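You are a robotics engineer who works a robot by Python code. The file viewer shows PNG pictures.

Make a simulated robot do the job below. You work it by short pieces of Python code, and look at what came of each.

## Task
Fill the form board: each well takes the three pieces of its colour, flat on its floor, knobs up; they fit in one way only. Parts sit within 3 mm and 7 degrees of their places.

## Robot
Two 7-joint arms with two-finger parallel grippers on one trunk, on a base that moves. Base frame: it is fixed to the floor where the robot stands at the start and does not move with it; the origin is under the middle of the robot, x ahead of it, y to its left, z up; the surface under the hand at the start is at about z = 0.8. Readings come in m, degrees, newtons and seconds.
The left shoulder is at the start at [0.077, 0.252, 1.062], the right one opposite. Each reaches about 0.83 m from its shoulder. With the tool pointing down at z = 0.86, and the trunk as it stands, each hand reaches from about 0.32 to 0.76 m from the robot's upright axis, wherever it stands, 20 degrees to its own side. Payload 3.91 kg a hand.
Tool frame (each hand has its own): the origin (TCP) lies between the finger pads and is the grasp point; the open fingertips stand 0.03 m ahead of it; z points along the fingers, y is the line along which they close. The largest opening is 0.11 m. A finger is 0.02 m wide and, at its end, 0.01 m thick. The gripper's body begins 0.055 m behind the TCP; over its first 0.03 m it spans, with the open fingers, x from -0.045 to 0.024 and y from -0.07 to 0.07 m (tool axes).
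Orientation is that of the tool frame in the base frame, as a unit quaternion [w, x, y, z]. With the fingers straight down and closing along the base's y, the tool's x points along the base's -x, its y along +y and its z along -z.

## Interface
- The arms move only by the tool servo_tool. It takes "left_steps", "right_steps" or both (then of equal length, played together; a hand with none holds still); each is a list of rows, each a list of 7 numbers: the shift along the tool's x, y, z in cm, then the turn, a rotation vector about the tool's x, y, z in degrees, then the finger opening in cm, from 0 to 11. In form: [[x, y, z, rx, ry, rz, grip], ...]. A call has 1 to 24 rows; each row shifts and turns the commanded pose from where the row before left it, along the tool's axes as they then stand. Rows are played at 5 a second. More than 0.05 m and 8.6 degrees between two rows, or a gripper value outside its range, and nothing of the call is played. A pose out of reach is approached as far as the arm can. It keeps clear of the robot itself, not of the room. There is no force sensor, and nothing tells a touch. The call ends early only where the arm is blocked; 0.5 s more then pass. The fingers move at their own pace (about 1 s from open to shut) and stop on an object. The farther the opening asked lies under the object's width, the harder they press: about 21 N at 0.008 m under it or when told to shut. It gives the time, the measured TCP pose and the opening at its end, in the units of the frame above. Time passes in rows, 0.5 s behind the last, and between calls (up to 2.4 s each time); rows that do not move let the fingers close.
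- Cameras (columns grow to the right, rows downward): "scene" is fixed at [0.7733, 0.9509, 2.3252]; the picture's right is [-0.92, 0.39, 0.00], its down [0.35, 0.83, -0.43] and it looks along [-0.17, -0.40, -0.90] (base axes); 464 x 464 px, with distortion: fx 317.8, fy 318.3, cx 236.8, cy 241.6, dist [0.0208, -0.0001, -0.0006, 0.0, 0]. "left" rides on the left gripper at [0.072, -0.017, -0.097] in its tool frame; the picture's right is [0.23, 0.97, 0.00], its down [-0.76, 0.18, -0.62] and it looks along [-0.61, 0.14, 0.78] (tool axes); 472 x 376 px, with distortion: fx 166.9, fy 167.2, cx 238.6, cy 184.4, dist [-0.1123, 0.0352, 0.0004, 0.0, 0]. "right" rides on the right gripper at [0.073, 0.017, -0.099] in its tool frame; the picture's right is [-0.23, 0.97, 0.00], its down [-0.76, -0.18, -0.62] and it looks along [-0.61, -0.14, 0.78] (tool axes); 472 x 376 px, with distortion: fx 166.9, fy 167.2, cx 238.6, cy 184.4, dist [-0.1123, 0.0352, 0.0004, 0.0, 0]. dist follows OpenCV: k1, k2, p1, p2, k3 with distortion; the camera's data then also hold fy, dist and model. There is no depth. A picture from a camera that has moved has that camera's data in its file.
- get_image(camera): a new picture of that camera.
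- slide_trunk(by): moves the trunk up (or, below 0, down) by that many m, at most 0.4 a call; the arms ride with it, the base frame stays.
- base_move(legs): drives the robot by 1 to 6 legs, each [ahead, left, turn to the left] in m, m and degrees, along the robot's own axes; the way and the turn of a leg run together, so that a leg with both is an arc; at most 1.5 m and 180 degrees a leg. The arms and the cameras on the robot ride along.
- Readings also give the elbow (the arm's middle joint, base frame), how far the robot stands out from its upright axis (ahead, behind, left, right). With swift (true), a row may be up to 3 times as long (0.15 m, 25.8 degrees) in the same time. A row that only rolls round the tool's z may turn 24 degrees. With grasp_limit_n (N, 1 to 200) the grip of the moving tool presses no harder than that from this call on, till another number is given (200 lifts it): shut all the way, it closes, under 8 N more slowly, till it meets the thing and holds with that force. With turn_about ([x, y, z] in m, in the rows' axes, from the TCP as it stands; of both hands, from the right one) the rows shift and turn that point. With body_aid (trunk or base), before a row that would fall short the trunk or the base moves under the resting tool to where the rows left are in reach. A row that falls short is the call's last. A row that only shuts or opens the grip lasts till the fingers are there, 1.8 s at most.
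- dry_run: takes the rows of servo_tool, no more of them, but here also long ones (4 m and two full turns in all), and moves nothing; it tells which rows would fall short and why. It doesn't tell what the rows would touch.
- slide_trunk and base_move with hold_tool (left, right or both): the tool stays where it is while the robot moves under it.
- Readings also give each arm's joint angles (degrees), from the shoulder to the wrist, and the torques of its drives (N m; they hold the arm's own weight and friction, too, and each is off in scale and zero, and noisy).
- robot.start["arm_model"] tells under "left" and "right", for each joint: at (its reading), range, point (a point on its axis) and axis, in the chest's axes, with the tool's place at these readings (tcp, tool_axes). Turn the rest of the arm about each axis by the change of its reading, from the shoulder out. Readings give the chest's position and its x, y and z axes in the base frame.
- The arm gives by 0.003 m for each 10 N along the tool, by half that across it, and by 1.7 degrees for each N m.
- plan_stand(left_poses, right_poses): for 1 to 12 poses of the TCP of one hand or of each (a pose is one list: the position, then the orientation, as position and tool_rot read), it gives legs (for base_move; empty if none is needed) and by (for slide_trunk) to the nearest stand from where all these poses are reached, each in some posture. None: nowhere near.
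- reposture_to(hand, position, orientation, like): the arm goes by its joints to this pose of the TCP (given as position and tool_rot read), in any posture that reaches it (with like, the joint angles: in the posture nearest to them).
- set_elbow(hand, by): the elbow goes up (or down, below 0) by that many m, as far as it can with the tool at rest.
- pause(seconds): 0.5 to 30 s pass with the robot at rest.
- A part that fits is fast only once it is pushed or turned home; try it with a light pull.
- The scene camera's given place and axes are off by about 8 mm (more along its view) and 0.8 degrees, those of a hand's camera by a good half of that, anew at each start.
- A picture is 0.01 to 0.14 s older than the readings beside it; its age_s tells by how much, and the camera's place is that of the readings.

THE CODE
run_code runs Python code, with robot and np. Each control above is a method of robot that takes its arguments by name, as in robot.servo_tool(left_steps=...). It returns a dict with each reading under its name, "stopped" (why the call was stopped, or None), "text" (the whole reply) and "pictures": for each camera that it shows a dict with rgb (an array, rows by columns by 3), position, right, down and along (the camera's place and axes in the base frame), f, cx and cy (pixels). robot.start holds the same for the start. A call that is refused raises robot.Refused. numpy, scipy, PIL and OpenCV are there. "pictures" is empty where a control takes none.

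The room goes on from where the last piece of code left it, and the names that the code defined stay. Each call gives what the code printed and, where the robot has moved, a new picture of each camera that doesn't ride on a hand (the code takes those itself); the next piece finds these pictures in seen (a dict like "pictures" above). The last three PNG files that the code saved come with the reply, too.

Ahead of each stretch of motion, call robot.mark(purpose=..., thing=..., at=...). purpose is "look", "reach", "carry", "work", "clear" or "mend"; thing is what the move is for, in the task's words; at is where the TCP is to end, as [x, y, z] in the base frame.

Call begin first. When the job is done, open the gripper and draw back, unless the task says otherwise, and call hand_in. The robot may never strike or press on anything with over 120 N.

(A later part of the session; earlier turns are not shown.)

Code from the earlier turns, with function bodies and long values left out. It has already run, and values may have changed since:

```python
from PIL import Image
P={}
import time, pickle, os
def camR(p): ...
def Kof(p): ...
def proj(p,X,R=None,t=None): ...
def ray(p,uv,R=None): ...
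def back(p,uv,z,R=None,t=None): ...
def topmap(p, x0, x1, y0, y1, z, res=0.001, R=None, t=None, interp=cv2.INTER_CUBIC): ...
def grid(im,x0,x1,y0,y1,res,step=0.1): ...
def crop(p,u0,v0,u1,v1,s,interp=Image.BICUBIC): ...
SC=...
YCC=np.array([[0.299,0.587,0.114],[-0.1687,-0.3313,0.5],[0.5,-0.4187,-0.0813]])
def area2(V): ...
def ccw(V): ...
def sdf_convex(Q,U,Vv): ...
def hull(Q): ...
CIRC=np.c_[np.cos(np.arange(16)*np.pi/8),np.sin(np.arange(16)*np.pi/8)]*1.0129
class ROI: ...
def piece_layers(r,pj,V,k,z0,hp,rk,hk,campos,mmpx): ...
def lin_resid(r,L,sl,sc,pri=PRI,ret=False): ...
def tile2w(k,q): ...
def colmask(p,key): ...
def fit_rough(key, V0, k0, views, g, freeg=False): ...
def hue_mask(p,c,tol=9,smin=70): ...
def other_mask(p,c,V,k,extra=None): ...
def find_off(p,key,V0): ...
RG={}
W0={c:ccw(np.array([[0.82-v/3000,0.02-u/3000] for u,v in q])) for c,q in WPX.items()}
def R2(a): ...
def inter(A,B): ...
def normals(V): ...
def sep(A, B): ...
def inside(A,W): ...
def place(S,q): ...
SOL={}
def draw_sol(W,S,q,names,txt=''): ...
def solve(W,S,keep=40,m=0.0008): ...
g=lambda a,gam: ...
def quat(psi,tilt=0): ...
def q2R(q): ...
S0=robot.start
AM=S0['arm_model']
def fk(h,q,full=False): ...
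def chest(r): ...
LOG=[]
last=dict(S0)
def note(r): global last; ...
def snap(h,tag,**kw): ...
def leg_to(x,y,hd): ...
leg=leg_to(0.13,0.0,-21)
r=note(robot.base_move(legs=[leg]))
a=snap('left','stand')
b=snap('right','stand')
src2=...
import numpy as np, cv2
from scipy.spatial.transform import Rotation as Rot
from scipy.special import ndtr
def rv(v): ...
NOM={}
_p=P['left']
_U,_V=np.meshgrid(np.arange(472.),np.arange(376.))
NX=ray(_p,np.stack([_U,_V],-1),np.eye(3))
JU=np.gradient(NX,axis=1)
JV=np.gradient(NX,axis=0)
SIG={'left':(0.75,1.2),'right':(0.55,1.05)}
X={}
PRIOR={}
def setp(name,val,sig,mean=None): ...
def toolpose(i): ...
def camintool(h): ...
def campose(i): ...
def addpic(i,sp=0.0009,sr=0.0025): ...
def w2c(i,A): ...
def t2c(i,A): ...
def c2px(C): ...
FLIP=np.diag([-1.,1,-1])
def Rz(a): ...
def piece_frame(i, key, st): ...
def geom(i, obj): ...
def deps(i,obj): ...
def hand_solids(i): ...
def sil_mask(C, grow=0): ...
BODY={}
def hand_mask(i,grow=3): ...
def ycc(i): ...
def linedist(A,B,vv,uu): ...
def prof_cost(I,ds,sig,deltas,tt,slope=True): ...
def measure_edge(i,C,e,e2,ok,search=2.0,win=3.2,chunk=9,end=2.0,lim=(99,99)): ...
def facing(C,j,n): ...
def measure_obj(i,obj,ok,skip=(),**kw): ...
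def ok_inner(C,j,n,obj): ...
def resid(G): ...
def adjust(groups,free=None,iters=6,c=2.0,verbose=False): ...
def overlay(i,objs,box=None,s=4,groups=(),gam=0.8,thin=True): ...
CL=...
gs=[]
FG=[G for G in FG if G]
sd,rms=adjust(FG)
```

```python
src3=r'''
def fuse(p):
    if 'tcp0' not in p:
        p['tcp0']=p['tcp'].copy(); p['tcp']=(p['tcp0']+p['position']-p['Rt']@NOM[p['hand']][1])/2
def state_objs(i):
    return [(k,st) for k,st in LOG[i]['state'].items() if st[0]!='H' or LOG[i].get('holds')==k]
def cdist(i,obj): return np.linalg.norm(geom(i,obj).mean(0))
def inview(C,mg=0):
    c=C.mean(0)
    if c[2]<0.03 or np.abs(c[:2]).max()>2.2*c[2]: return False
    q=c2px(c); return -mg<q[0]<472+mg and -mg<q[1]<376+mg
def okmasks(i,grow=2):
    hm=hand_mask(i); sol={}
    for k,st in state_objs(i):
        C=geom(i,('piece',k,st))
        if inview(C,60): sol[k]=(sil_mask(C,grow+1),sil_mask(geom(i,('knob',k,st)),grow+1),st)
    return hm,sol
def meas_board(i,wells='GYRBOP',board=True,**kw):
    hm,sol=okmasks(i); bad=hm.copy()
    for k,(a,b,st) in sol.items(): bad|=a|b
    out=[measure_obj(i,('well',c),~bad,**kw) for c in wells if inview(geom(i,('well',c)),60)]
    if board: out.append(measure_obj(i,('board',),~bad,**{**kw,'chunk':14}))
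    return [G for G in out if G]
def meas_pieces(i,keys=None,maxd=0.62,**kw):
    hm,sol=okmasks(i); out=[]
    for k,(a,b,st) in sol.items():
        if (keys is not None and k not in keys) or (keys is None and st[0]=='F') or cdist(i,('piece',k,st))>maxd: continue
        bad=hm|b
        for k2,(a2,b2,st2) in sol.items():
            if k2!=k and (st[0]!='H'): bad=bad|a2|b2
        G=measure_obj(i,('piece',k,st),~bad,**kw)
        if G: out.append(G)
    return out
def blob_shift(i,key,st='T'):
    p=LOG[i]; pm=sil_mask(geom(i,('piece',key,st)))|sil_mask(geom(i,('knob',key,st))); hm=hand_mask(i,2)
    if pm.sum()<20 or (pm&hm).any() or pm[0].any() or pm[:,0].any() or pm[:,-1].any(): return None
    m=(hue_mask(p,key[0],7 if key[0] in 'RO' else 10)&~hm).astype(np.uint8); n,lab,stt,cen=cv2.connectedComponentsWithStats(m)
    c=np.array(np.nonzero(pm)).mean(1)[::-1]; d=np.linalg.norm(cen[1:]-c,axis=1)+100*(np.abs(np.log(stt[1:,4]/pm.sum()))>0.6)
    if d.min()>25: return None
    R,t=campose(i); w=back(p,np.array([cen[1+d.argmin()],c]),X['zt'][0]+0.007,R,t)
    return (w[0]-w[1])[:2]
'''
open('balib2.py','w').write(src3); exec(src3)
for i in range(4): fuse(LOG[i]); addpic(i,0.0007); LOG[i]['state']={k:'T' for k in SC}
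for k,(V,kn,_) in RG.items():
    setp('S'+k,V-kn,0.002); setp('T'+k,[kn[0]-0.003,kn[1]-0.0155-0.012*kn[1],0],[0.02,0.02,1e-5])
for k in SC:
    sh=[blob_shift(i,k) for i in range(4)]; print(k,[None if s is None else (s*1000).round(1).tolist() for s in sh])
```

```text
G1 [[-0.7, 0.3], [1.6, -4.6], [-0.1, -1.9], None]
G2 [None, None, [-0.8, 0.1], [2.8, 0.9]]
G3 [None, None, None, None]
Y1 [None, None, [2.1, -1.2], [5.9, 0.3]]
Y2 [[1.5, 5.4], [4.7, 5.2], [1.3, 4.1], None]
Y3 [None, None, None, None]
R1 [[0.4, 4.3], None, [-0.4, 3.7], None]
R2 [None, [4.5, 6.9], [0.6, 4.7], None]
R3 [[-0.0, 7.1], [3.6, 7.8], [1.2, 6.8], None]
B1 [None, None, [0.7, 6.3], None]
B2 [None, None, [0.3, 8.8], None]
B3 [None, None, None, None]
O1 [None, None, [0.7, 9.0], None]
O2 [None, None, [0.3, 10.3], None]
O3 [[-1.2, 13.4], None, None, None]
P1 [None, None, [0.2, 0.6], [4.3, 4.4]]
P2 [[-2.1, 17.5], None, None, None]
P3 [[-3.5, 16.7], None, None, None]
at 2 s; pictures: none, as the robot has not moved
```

```python
for k in SC:
    sh=[blob_shift(i,k) for i in range(4)]; sh=[s for s in sh if s is not None]
    d=np.mean(sh,0) if sh else np.array([0,0.017*X['T'+k][1]-0.001])
    setp('T'+k,np.r_[X['T'+k][:2]+d,0],[0.004,0.004,1e-5])
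# board from picture 1, with the corrected mount
p=LOG[1]; R,t=campose(1)
def reproj(W,z=0.812): return back(p,proj(P['right'],np.c_[W,np.full(len(W),0.812)]),z,R,t)[:,:2]
for c in W0: setp('W'+c,reproj(W0[c]),0.004)
BC=reproj(np.array([[0.82-v/3000,0.02-u/3000] for u,v in [(190,122),(78,735),(972,893),(1092,280)]]))
e=(BC[0]-BC[1]+BC[3]-BC[2])/2; f=(BC[0]-BC[3]+BC[1]-BC[2])/2
setp('BO',[*BC.mean(0),np.arctan2(f[1],f[0])-np.pi/2,np.linalg.norm(e)/2,np.linalg.norm(f)/2],[0.005,0.005,0.03,0.004,0.004])
print(X['BO'])
def report():
    for h in('left','right'): print(h,(X['he_'+h][:3]*1000).round(2),np.degrees(X['he_'+h][3:]).round(2),(sd['he_'+h]*[1000,1000,1000,57,57,57]).round(2) if 'he_'+h in sd else '')
    for n in('zt','bz','pg','fg'): print(n,(X[n]*1000).round(2),(sd[n]*1000).round(2) if n in sd else '')
t0=time.time()
for srch in(3.5,2.5,1.5):
    OBS={i:meas_board(i,search=srch)+meas_pieces(i,search=srch) for i in range(4)}
    sd,rms=adjust(FG+[G for v in OBS.values() for G in v]); print(srch,rms,sum(len(G['a']) for v in OBS.values() for G in v),time.time()-t0)
report()
for i in range(4): print(i,(X['pose%d'%i][:3]*1000).round(1),np.degrees(X['pose%d'%i][3:]).round(2))
def allobjs(i): return [('board',)]+[('well',c) for c in W0]+[(t,k,st) for k,st in state_objs(i) for t in('piece','knob') if inview(geom(i,('piece',k,st)))]
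Image.fromarray(overlay(3,allobjs(3),(190,0,472,200),5,OBS[3])).save('a.png')
Image.fromarray(overlay(2,allobjs(2),(0,0,300,200),5,OBS[2])).save('b.png')
Image.fromarray(overlay(2,allobjs(2),(230,40,430,200),7,OBS[2])).save('c.png')
```

```text
[ 0.65826771 -0.17065007 -0.17394993  0.10429427  0.15144373]
3.5 0.8628395218729784 371 3.40120792388916
2.5 0.752485205594215 374 6.712897300720215
1.5 0.6632764355062735 375 10.027805805206299
left [ 6.75  1.39 -5.05] [-0.16  0.   -0.16] [0.59 0.29 0.65 0.07 0.1  0.09]
right [-6.82  0.05  3.67] [-0.32 -0.13 -0.26] [0.58 0.29 0.61 0.07 0.12 0.09]
zt [796.35] [0.92]
bz [16.04  8.51] [0.16 0.19]
pg [ 9.07  5.7  16.  ] [0.12 2.   2.  ]
fg [10.89 -0.56] [0.45 0.26]
0 [ 0.2 -0.1  0.3] [-0.1   0.07 -0.02]
1 [-0.1 -0.6 -0.3] [0.03 0.14 0.03]
2 [0.5 1.1 0.4] [-0.15 -0.01  0.17]
3 [ 1.3 -0.9 -0.4] [-0.21  0.04  0.06]
at 2 s; pictures: a.png, b.png, c.png
```

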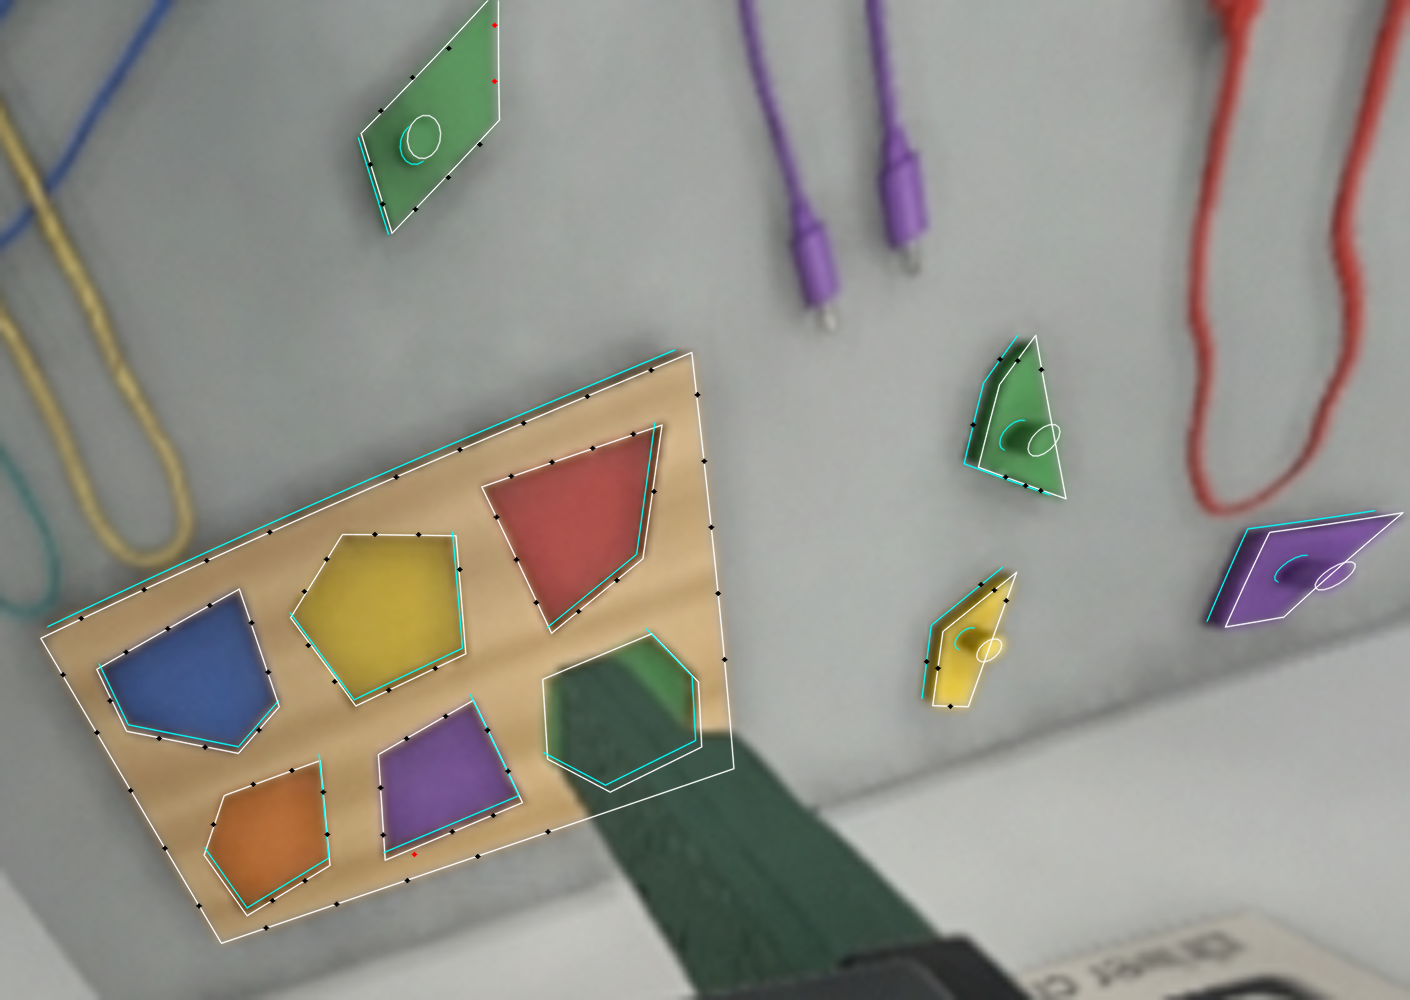

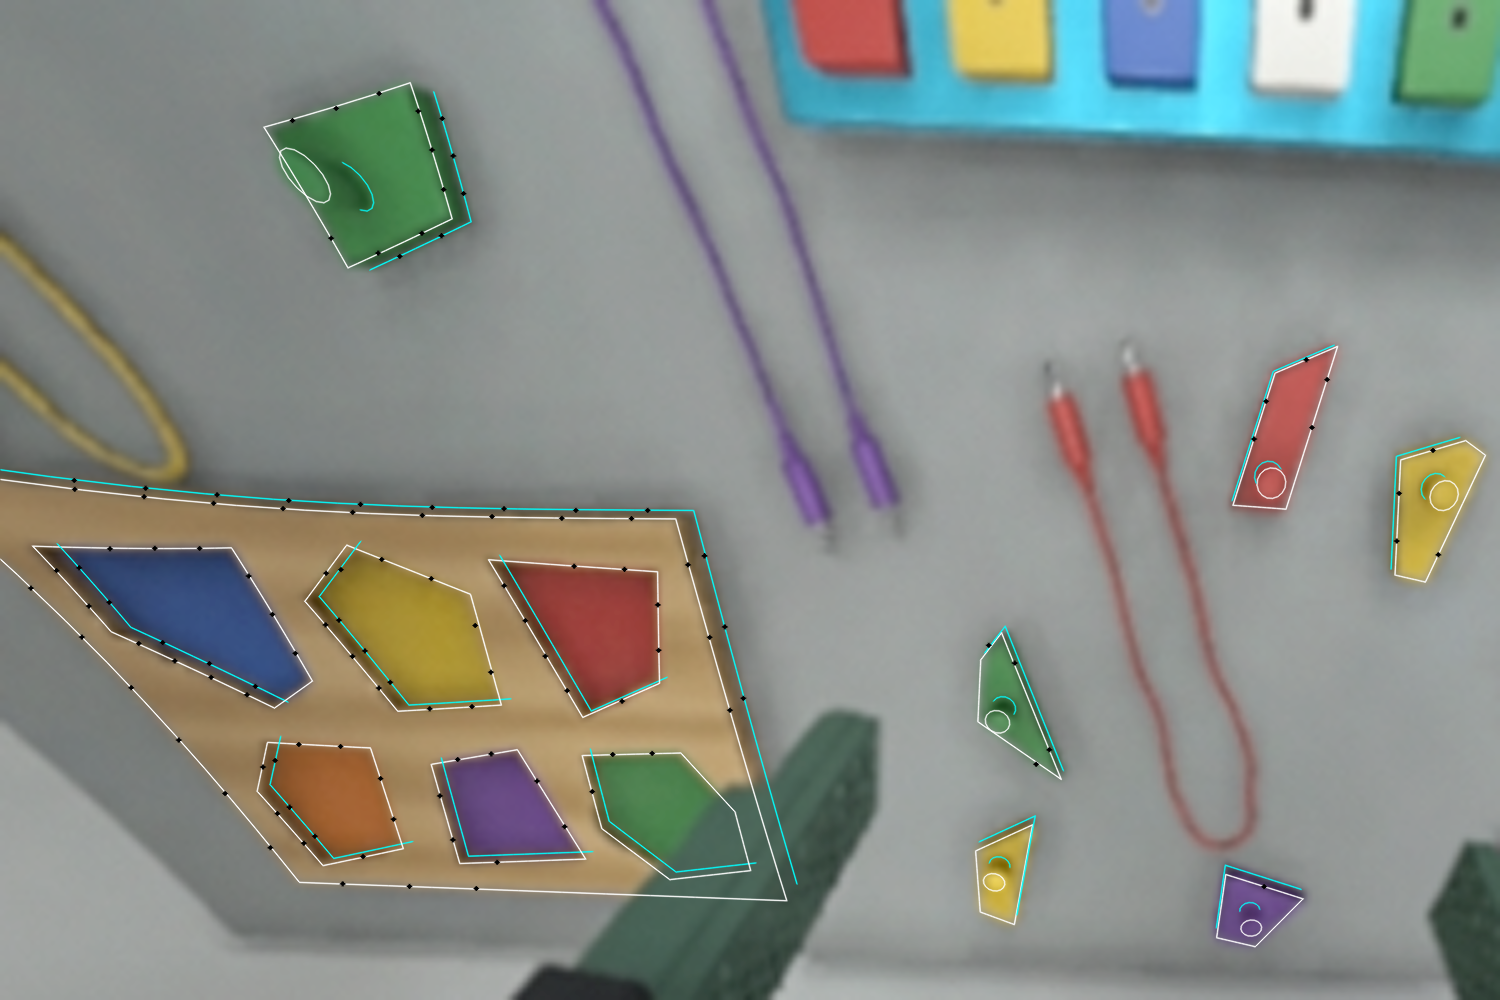

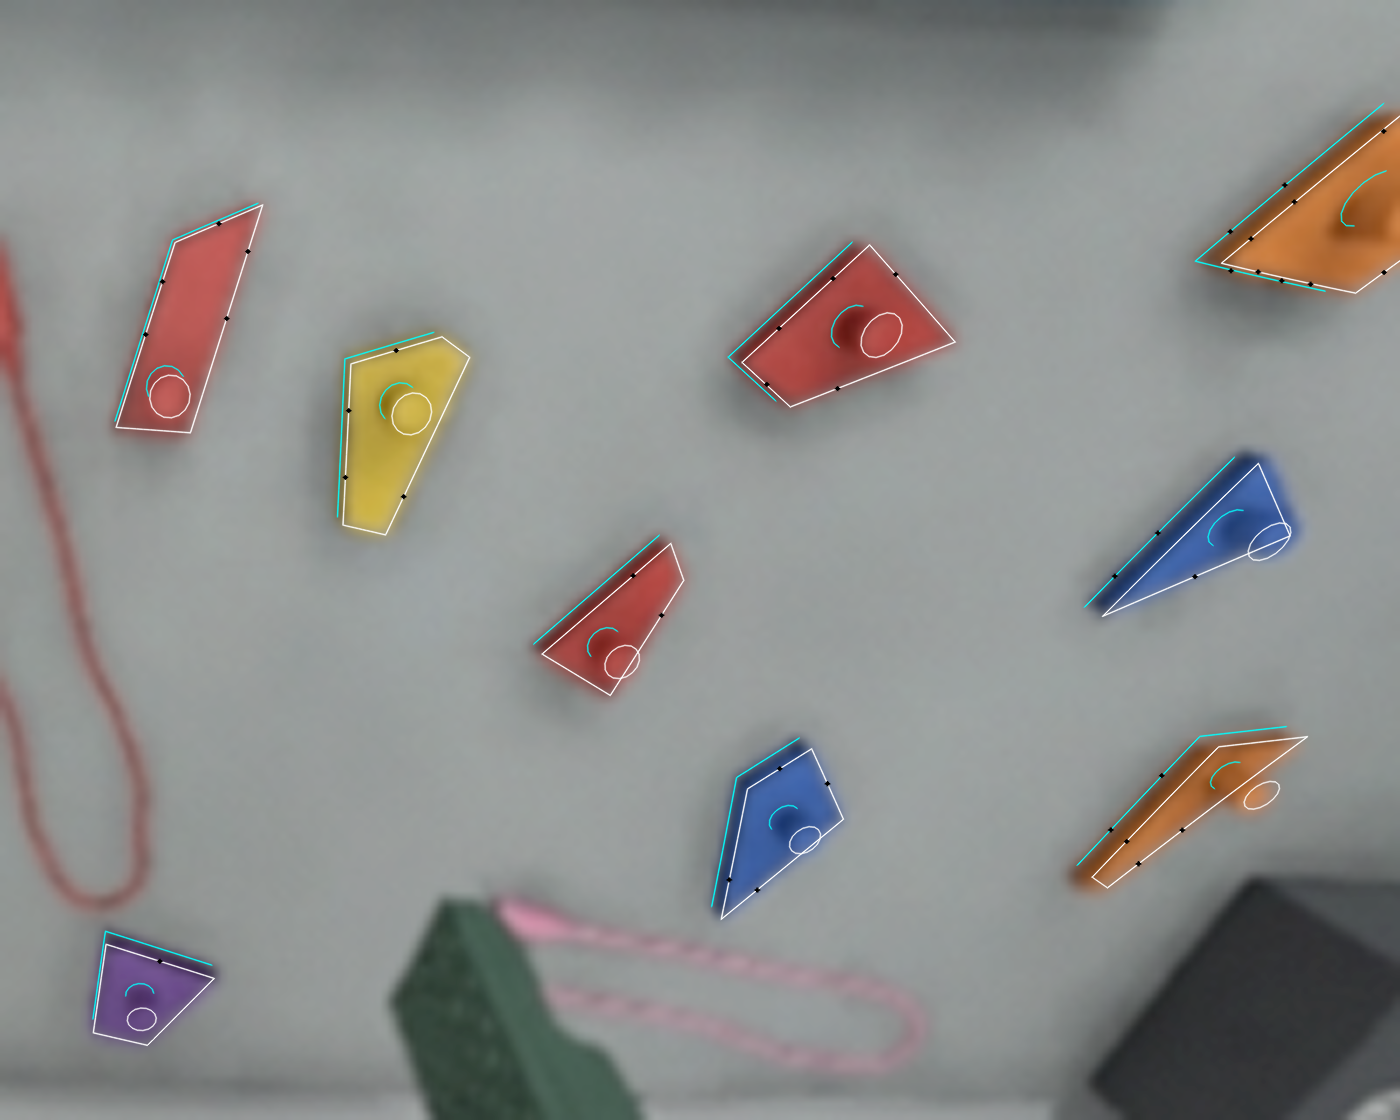

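```python
def tri(obs):
    A=np.zeros((3,3)); b=np.zeros(3)
    for i,uv in obs:
        R,t=campose(i); d=ray(LOG[i],np.array([uv],float),R)[0]; d/=np.linalg.norm(d); M=np.eye(3)-np.outer(d,d); A+=M; b+=M@t
    return np.linalg.solve(A,b)
def bp(i,uv,z=None):
    R,t=campose(i); return back(LOG[i],np.array(uv,float),X['zt'][0] if z is None else z,R,t)
TH=np.radians(-9.3)
def uvw(Pw): Pw=np.asarray(Pw); return np.concatenate([Pw[...,:2]@R2(TH),Pw[...,2:]],-1)
f3=lambda q:(np.array(q,float)+0.5)/3-0.5
print('wall foot',uvw(bp(2,f3([(150,568),(560,583),(750,589),(850,592),(1130,598)]))).round(3),uvw(bp(3,f3([(652,621),(850,560),(1200,442),(1400,378)]))).round(3))
print('box foot',uvw(bp(2,f3([(1157,583),(1228,497),(1400,499)]))).round(3))
for z in(0.86,0.88,0.9,0.92): print('box top',z,uvw(bp(2,f3([(1207,632),(1295,538)]),z)).round(3).tolist())
print('bar top',uvw(tri([(0,f3((552,413))),(1,f3((1167,256))),(2,f3((783,3)))])).round(3),uvw(tri([(0,f3((824,514))),(2,f3((1253,12)))])).round(3))
def shape(k): return X['S'+k].reshape(-1,2)
def well(c): return X['W'+c].reshape(-1,2)
rows=[]
for c in 'GYRBOP':
    names=[c+str(i) for i in (1,2,3)]; S=[shape(n) for n in names]
    sols=solve(well(c),S); SOL[c]=sols
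    print(c,[round(s[0],1) for s in sols[:4]],np.degrees((sols[0][1][:,2]+np.pi)%(2*np.pi)-np.pi).round(0),uvw(sols[0][1][:,:2]).round(3).tolist(),[uvw(X['T'+n][:2]).round(3).tolist() for n in names])
    rows.append(np.vstack([draw_sol(well(c),S,s[1],names,'%.1f'%s[0]) for s in (sols+sols+sols)[:2]]))
Image.fromarray(np.hstack(rows)).save('a.png')
src4=r'''
from scipy.interpolate import BSpline
def toolR(psi,tilt=0.0): return Rz(np.radians(psi))@FLIP@rv([0,np.radians(tilt),0])
def yawof(R): return np.degrees(np.arctan2(-R[0,1],R[1,1]))
def wrap(a): return (a+180)%360-180
def cur(h):
    # best estimate of the tool's pose now
    for p in LOG[::-1]:
        if p['hand']==h:
            if p.get('move')==MOVES[h]: return toolpose(p['id'])
            break
    return q2R(last[h+'_tool_rot']),np.array(last[h+'_position'])
MOVES={'left':0,'right':0}; GRIP={'left':11.0,'right':11.0}
def smooth(x): x=np.clip(x,0,1); return x*x*(3-2*x)
def trap(x,a=0.25):
    x=np.clip(x,0,1); v=1/(1-a)
    return np.where(x<a,v*x*x/(2*a),np.where(x>1-a,1-v*(1-x)**2/(2*a),v*(x-a/2)))
def curve(pts):
    pts=np.array(pts,float); k=min(2,len(pts)-1); kn=np.r_[[0]*k,np.linspace(0,1,len(pts)-k+1),[1]*k]
    Q=BSpline(kn,pts,k)(np.linspace(0,1,400)); s=np.r_[0,np.cumsum(np.linalg.norm(np.diff(Q,axis=0),axis=1))]
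    return Q,s
def plan(h,via,R1,grip=None,turn=None,n=None,vmax=0.04,rwin=(0,1),gwin=(0,0.6),start=None,nmin=2):
    """via: control points after the present one; turn: yaw change in degrees (to choose the way round)"""
    R0,p0=cur(h) if start is None else start
    Q,s=curve([p0]+list(via)); L=s[-1]
    dy=wrap(yawof(R1)-yawof(R0))
    if turn is not None: dy=turn+wrap(dy-turn)
    rest=Rot.from_matrix((Rz(np.radians(dy))@R0).T@R1).as_rotvec()
    g0=GRIP[h]; g1=g0 if grip is None else grip
    def make(n):
        out=[]; Rp,pp=R0,p0; poses=[]
        for k in range(1,n+1):
            x=k/n; d=float(trap(x,0.3))*L; p=np.array([np.interp(d,s,Q[:,j]) for j in range(3)]) if L>1e-7 else p0
            f=float(trap((x-rwin[0])/(rwin[1]-rwin[0]),0.1)); R=Rz(np.radians(dy*f))@R0@rv(rest*f)
            gg=g0+(g1-g0)*float(np.clip((x-gwin[0])/(gwin[1]-gwin[0]),0,1))
            out.append([*((p-pp)@Rp*100),*np.degrees(Rot.from_matrix(Rp.T@R).as_rotvec()),gg]); Rp,pp=R,p; poses.append((R,p))
        return np.array(out),poses
    if n is None:
        for n in range(nmin,80):
            rows,_=make(n)
            if np.linalg.norm(rows[:,:3],axis=1).max()<=vmax*100 and np.linalg.norm(rows[:,3:6],axis=1).max()<=8.55: break
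    return make(n)[0]
def pad(rows,n): return np.r_[rows,np.tile([0,0,0,0,0,0,rows[-1,6]],(n-len(rows),1))] if len(rows)<n else rows
def hold(h,n=1,grip=None): return np.tile([0,0,0,0,0,0,GRIP[h] if grip is None else grip],(n,1)).astype(float)
def dry(**kw):
    n=max(len(v) for v in kw.values())
    return robot.dry_run(**{h+'_steps':pad(v,n)[:24].round(4).tolist() for h,v in kw.items()})['text']
def go(left=None,right=None,**kw):
    st={h:v for h,v in(('left',left),('right',right)) if v is not None}; n=max(len(v) for v in st.values())
    parts=int(np.ceil(n/24)); 
    for k in range(parts):
        a,b=k*24,min(n,k*24+24)
        r=note(robot.servo_tool(**{h+'_steps':pad(v,n)[a:b].round(4).tolist() for h,v in st.items()},**kw))
        if r['stopped']: print('STOPPED',r['text']); break
    for h,v in st.items():
        GRIP[h]=float(v[-1,6]); MOVES[h]+=1
        print(h,'rows',n,'t',r['time_s'],'pos',r[h+'_position'],'yaw %.1f'%yawof(q2R(r[h+'_tool_rot'])),'w',r[h+'_width'],'q',r[h+'_joint angles'],'elbow',r[h+'_elbow'],'chest',r['chest position'])
    extra=[l for l in r['text'].split('\n') if not l.startswith(('left_','right_','time_s','trunk travel','robot x','stands out','chest '))]
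    if extra: print(extra)
    return r
STATE={k:'T' for k in SC}; HOLD={'left':None,'right':None}
def look(h,tag):
    p=snap(h,tag,state=dict(STATE),holds=HOLD[h],move=MOVES[h]); fuse(p); addpic(p['id'],0.0008); return p['id']
'''
open('movelib.py','w').write(src4); exec(src4)
LOG[2]['move']=0; LOG[3]['move']=0
```

```text
wall foot [[ 0.843 -0.307  0.796]
 [ 0.844  0.16   0.796]
 [ 0.845  0.36   0.796]
 [ 0.845  0.467  0.796]
 [ 0.845  0.799  0.796]] [[ 0.838 -0.31   0.796]
 [ 0.844 -0.076  0.796]
 [ 0.844  0.272  0.796]
 [ 0.845  0.413  0.796]]
box foot [[0.821 0.819 0.796]
 [0.708 0.824 0.796]
 [0.704 0.989 0.796]]
box top 0.86 [[0.832, 0.836, 0.86], [0.71, 0.831, 0.86]]
box top 0.88 [[0.811, 0.804, 0.88], [0.697, 0.799, 0.88]]
box top 0.9 [[0.79, 0.772, 0.9], [0.683, 0.767, 0.9]]
box top 0.92 [[0.769, 0.739, 0.92], [0.669, 0.735, 0.92]]
bar top [0.417 0.342 0.837] [0.417 0.572 0.836]
G [28.5, 40.9, 51.9, 58.3] [-117. -140.   44.] [[0.712, 0.012], [0.699, 0.051], [0.738, 0.049]] [[0.467, 0.009], [0.661, 0.224], [0.629, 0.984]]
Y [2.2, 12.0, 21.0, 22.6] [-52.   5.  56.] [[0.601, -0.065], [0.62, -0.037], [0.642, -0.07]] [[0.755, 0.213], [0.554, 0.414], [0.392, 0.666]]
R [0.0, 15.9, 24.0, 26.4] [177. -55.  49.] [[0.607, 0.059], [0.604, 0.014], [0.634, 0.022]] [[0.553, 0.344], [0.624, 0.5], [0.522, 0.547]]
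B [0.0, 6.1, 9.5, 13.3] [163. 152. -98.] [[0.631, -0.139], [0.605, -0.157], [0.619, -0.179]] [[0.687, 0.593], [0.57, 0.703], [0.448, 0.818]]
O [8.0, 46.0, 51.1, 60.3] [-174.  180.   25.] [[0.702, -0.153], [0.737, -0.144], [0.732, -0.176]] [[0.485, 0.678], [0.657, 0.765], [0.413, 0.914]]
P [4.0, 13.7, 14.6, 23.2] [-157. -128. -157.] [[0.718, -0.071], [0.743, -0.038], [0.702, -0.043]] [[0.781, 0.354], [0.4, 1.027], [0.484, 1.182]]
at 2 s; pictures: a.png
```

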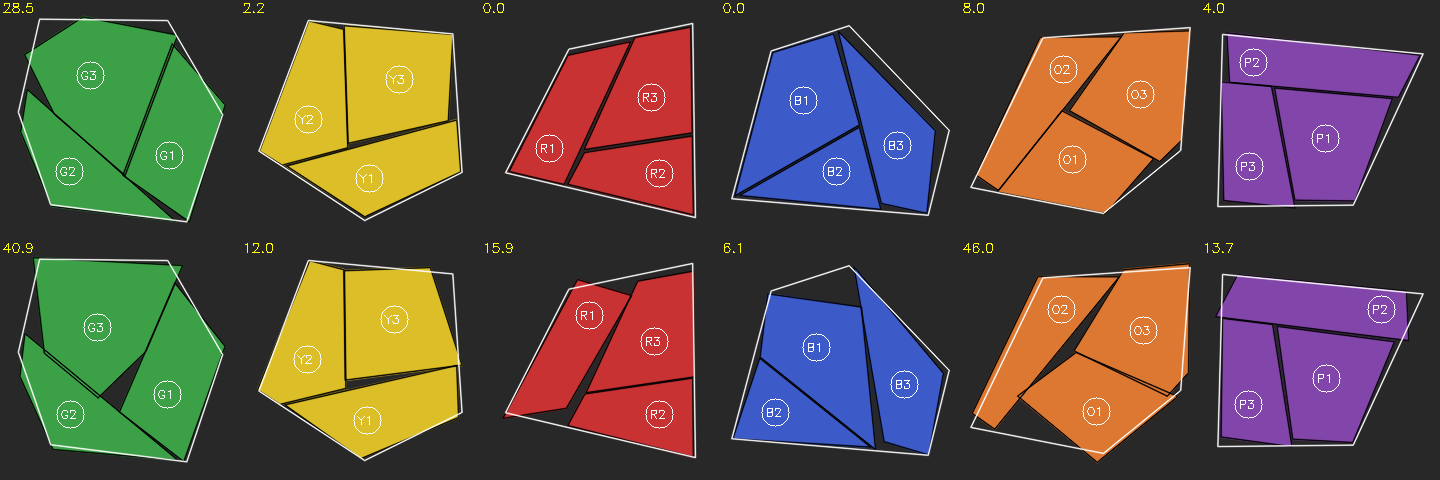

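```python
def zgrasp(): return X['zt'][0]+X['pg'][0]+0.03+0.003
def kpos(k,dz=0): return np.r_[X['T'+k][:2],zgrasp()+dz]
def reach_rows(h,k,psi,dz=0.047,**kw):
    R0,p0=cur(h); e=kpos(k,dz)
    mid=np.r_[e[:2]+(p0[:2]-e[:2])*0.15,max(e[2]+0.03,(p0[2]+e[2])/2)]
    return plan(h,[mid,e],toolR(psi),grip=3.0,**kw)
L=reach_rows('left','G2',45,n=12); Rr=reach_rows('right','G1',-5,n=12)
print(np.abs(L).max(0).round(2),np.abs(Rr).max(0).round(2)); t=dry(left=L,right=Rr); print(t)
```

```text
[1.24 1.44 2.51 0.02 0.01 6.06 9.89] [1.34 1.42 2.81 0.02 0.   1.45 9.89]
every row is in reach
at 2 s; pictures: scene
```

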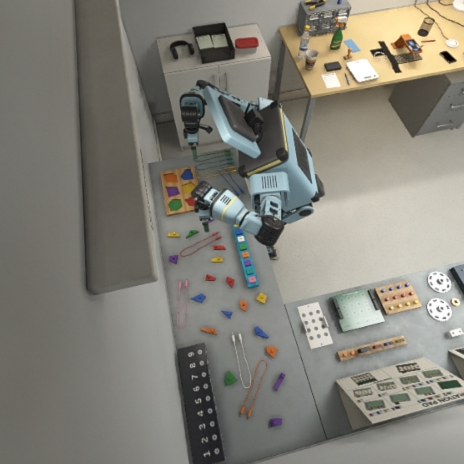

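```python
robot.mark(purpose='reach',thing='green pieces',at=kpos('G1').round(3).tolist())
go(left=L,right=Rr); print(kpos('G2',0.047),kpos('G1',0.047))
il=look('left','hover G2'); ir=look('right','hover G1')
Image.fromarray(overlay(il,allobjs(il),(0,0,472,260),3)).save('l.png')
Image.fromarray(overlay(ir,allobjs(ir),(0,0,472,260),3)).save('r.png')
```

```text
left rows 12 t 4.7 pos [0.6894, 0.1134, 0.8869] yaw 44.8 w 0.0305 q [-12.8, 135.5, 31.7, 112.0, 112.8, -59.8, 110.7] elbow [0.5524, 0.3476, 1.2196] chest [0.1856, -0.0205, 1.0741]
right rows 12 t 4.7 pos [0.4609, -0.0658, 0.8848] yaw -5.2 w 0.03 q [132.1, 3.5, -95.7, 114.0, -83.1, 81.3, -85.9] elbow [0.425, -0.3706, 1.1174] chest [0.1856, -0.0205, 1.0741]
["left joints allow a turn about the tool's z of: [280.0, -70.0]", "right joints allow a turn about the tool's z of: [270.0, -80.0]"]
[0.68864541 0.11469744 0.88542498] [ 0.46226331 -0.06681467  0.88542498]
at 5 s; pictures: scene, l.png, r.png
```

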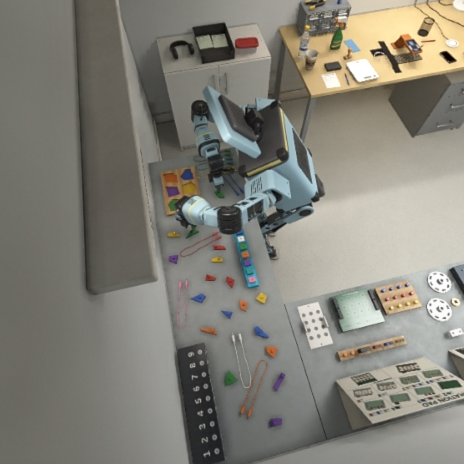

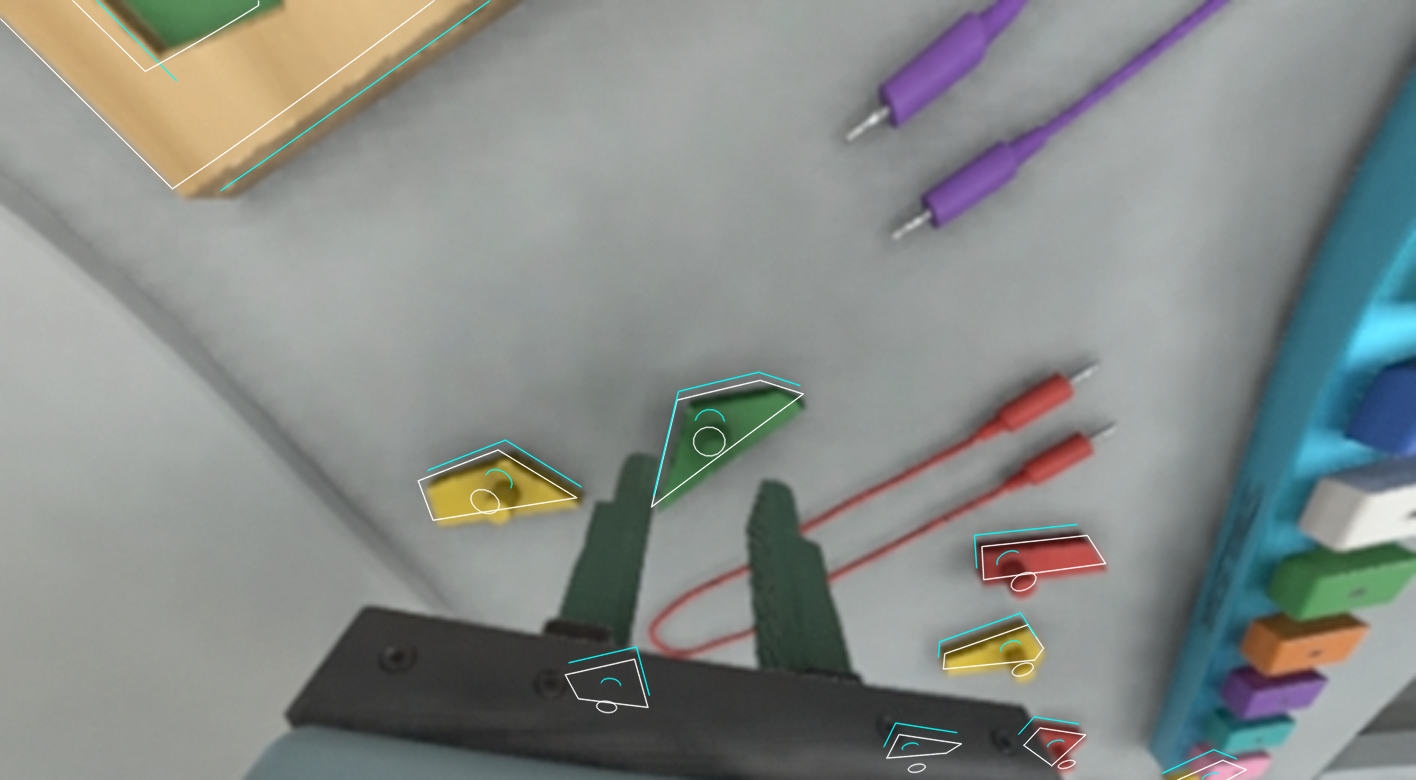

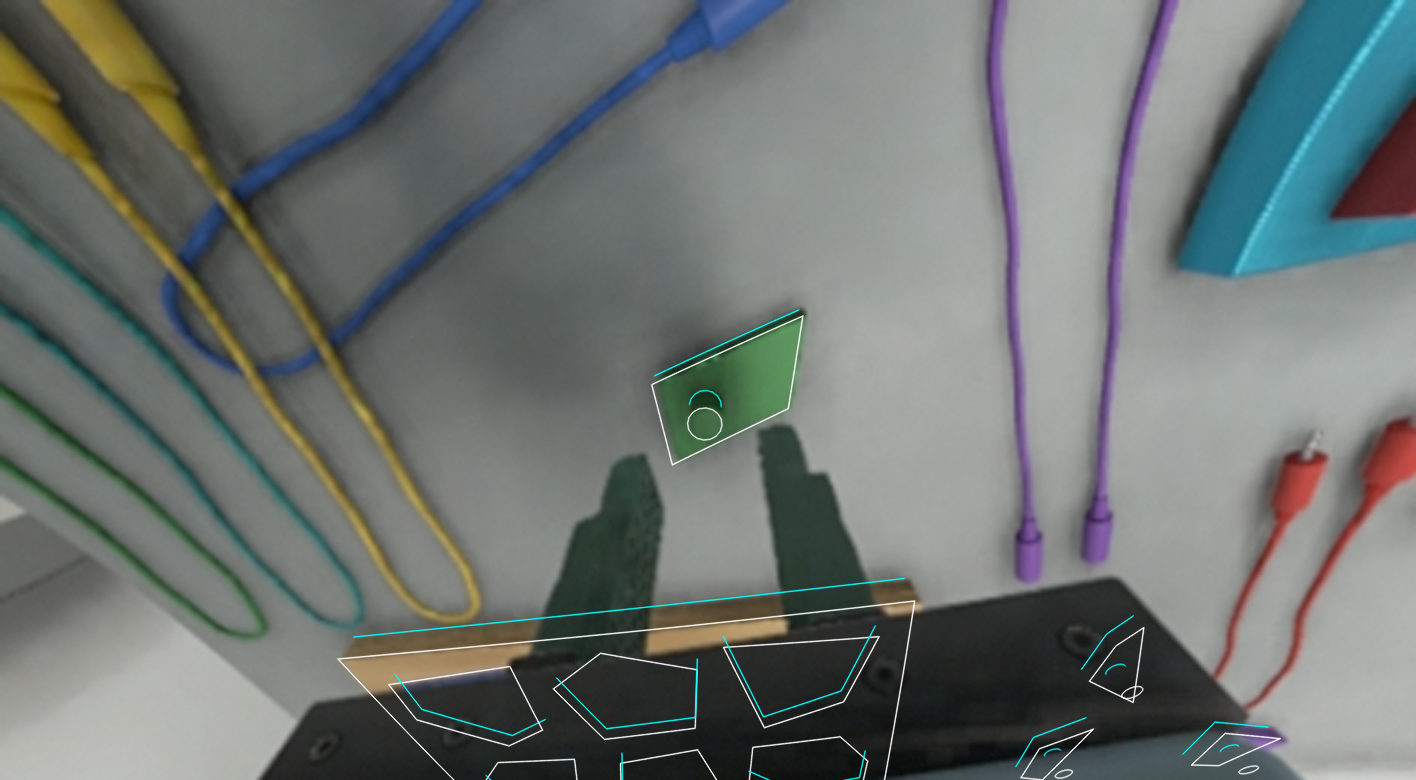

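```python
il2=look('left','hover G2'); ir2=look('right','hover G1')
for a,b in((il,il2),(ir,ir2)):
    print(LOG[a]['age_s'],LOG[b]['age_s'],LOG[a]['position'],LOG[b]['position'],LOG[a]['tcp0'],LOG[b]['tcp0'],LOG[a]['tcp'].round(4))
    A=cv2.cvtColor(LOG[a]['rgb'],cv2.COLOR_RGB2GRAY)[:150].astype(np.float32); Bb=cv2.cvtColor(LOG[b]['rgb'],cv2.COLOR_RGB2GRAY)[:150].astype(np.float32)
    print(cv2.phaseCorrelate(A,Bb),np.abs(A-Bb).mean())
for p in LOG:
    c,C=p['chest']; pf,Rf=fk(p['hand'],p['q']); print(p['id'],p['hand'],((c+C@pf-p['tcp'])*1000).round(1),np.degrees(Rot.from_matrix(C@Rf@p['Rt'].T).as_rotvec()).round(2),np.degrees(Rot.from_matrix(camR(p)@NOM[p['hand']][0].T@p['Rt'].T).as_rotvec()).round(2),((p['tcp0']-p['tcp'])*1000).round(1))
```

```text
0.031 0.031 [0.648  0.0511 0.9828] [0.648  0.0511 0.9828] [0.6894 0.1134 0.8869] [0.6894 0.1134 0.8869] [0.6884 0.1137 0.8865]
((0.022095524736784, -0.019406166896530408), 1.0024770412445068) 25.868206
0.044 0.044 [ 0.389  -0.041   0.9828] [ 0.389  -0.041   0.9828] [ 0.4609 -0.0658  0.8848] [ 0.4609 -0.0658  0.8848] [ 0.4601 -0.065   0.8854]
((0.0099980728720368, 0.011880097520545974), 0.9974997540579902) 5.755777
0 left [ 0.8 -0.3 -0.7] [-0.01 -0.1  -0.02] [-0.01 -0.01 -0.12] [-0.3 -1.2 -0.2]
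1 right [-0.  -0.3 -1.3] [ 0.1  -0.03  0.07] [0.11 0.01 0.03] [-0.6 -0.3  0.7]
2 left [1.3 0.4 0.9] [-0.03 -0.06  0.03] [0.   0.07 0.02] [0.5 0.5 0.8]
3 right [ 1.1 -1.  -0.7] [-0.06 -0.08 -0.04] [-0.05  0.    0.03] [-0.1 -0.4 -0.6]
4 left [-0.6 -0.1 -0.3] [ 0.18 -0.04  0.04] [ 0.04 -0.03  0.09] [ 1.  -0.3  0.4]
5 right [ 0.6 -1.   0.3] [-0.02 -0.03 -0.14] [-0.09  0.03 -0.1 ] [ 0.8 -0.8 -0.6]
6 left [-0.6 -0.1 -0.3] [ 0.18 -0.04  0.04] [ 0.04 -0.03  0.09] [ 1.  -0.3  0.4]
7 right [ 0.6 -1.   0.3] [-0.02 -0.03 -0.14] [-0.09  0.03 -0.1 ] [ 0.8 -0.8 -0.6]
at 5 s; pictures: none, as the robot has not moved
```

```python
def fuse(p):
    if 'tcp0' not in p: p['tcp0']=p['tcp'].copy()
    if 'Rt0' not in p: p['Rt0']=p['Rt'].copy()
    c,C=p['chest']; u,s,vt=np.linalg.svd(C); C=u@vt; pf,Rf=fk(p['hand'],p['q']); u,s,vt=np.linalg.svd(Rf); Rf=u@vt
    p['Rt']=Rot.from_matrix([p['Rt0'],camR(p)@NOM[p['hand']][0].T,C@Rf]).mean().as_matrix()
    p['tcp']=(p['tcp0']+p['position']-p['Rt']@NOM[p['hand']][1]+c+C@pf)/3
for p in LOG: fuse(p); addpic(p['id'],0.0006,0.0015)
def meas_fingers(i): 
    hm,sol=okmasks(i); bad=BODY[LOG[i]['hand']].copy()
    for k,(a,b,st) in sol.items(): bad|=b
    out=[measure_obj(i,('finger',sg),~bad,search=2) for sg in(-1,1) if LOG[i]['width']>0.05 or (sg==1)==(LOG[i]['hand']=='left')]
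    return [G for G in out if G]
for srch in(6,3.5,2.5,1.5):
    OBS={i:meas_board(i,search=min(srch,2) if i<4 else srch)+meas_pieces(i,search=min(srch,2) if i<4 else srch) for i in range(6)}
    sd,rms=adjust(FG+[G for v in OBS.values() for G in v],c=3 if srch>3 else 2); print(srch,rms,[sum(len(G['a']) for G in v) for v in OBS.values()])
report()
for i in range(6): print(i,(X['pose%d'%i][:3]*1000).round(1),np.degrees(X['pose%d'%i][3:]).round(2))
fing=[('finger',-1),('finger',1)]
Image.fromarray(overlay(4,allobjs(4)+fing,(0,0,380,230),4,OBS[4])).save('l.png')
Image.fromarray(overlay(5,allobjs(5)+fing,(170,90,320,230),8,OBS[5],0.6)).save('r.png')
Image.fromarray(overlay(4,allobjs(4)+fing,(130,110,290,230),8,OBS[4],0.6)).save('l2.png')
```

```text
6 0.9975643412317473 [70, 55, 156, 95, 57, 20]
3.5 0.8917210055764376 [74, 59, 151, 92, 55, 25]
2.5 0.7428158696836471 [73, 57, 150, 97, 48, 24]
1.5 0.7128750607290406 [72, 58, 154, 94, 52, 22]
left [ 6.77  1.14 -4.68] [-0.16 -0.18 -0.29] [0.46 0.2  0.58 0.05 0.07 0.06]
right [-7.08 -0.31  3.56] [-0.44 -0.08 -0.33] [0.45 0.22 0.55 0.06 0.08 0.07]
zt [798.21] [0.73]
bz [17.39  9.12] [0.14 0.17]
pg [ 9.33  5.7  16.  ] [0.09 2.   2.  ]
fg [11.08 -0.59] [0.41 0.24]
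0 [ 0.1 -0.7  0.9] [-0.08  0.08 -0.17]
1 [ 0.1 -0.3  0. ] [-0.05 -0.02 -0.06]
2 [-0.1  0.9  1. ] [-0.1   0.05 -0.1 ]
3 [ 0.2 -0.9  0.5] [ 0.14 -0.01  0.01]
4 [ 1.5 -0.4 -2.1] [ 0.04 -0.14  0.43]
5 [ 0.6 -0.1 -0.4] [-0.01  0.03  0.  ]
at 5 s; pictures: l.png, r.png, l2.png
```

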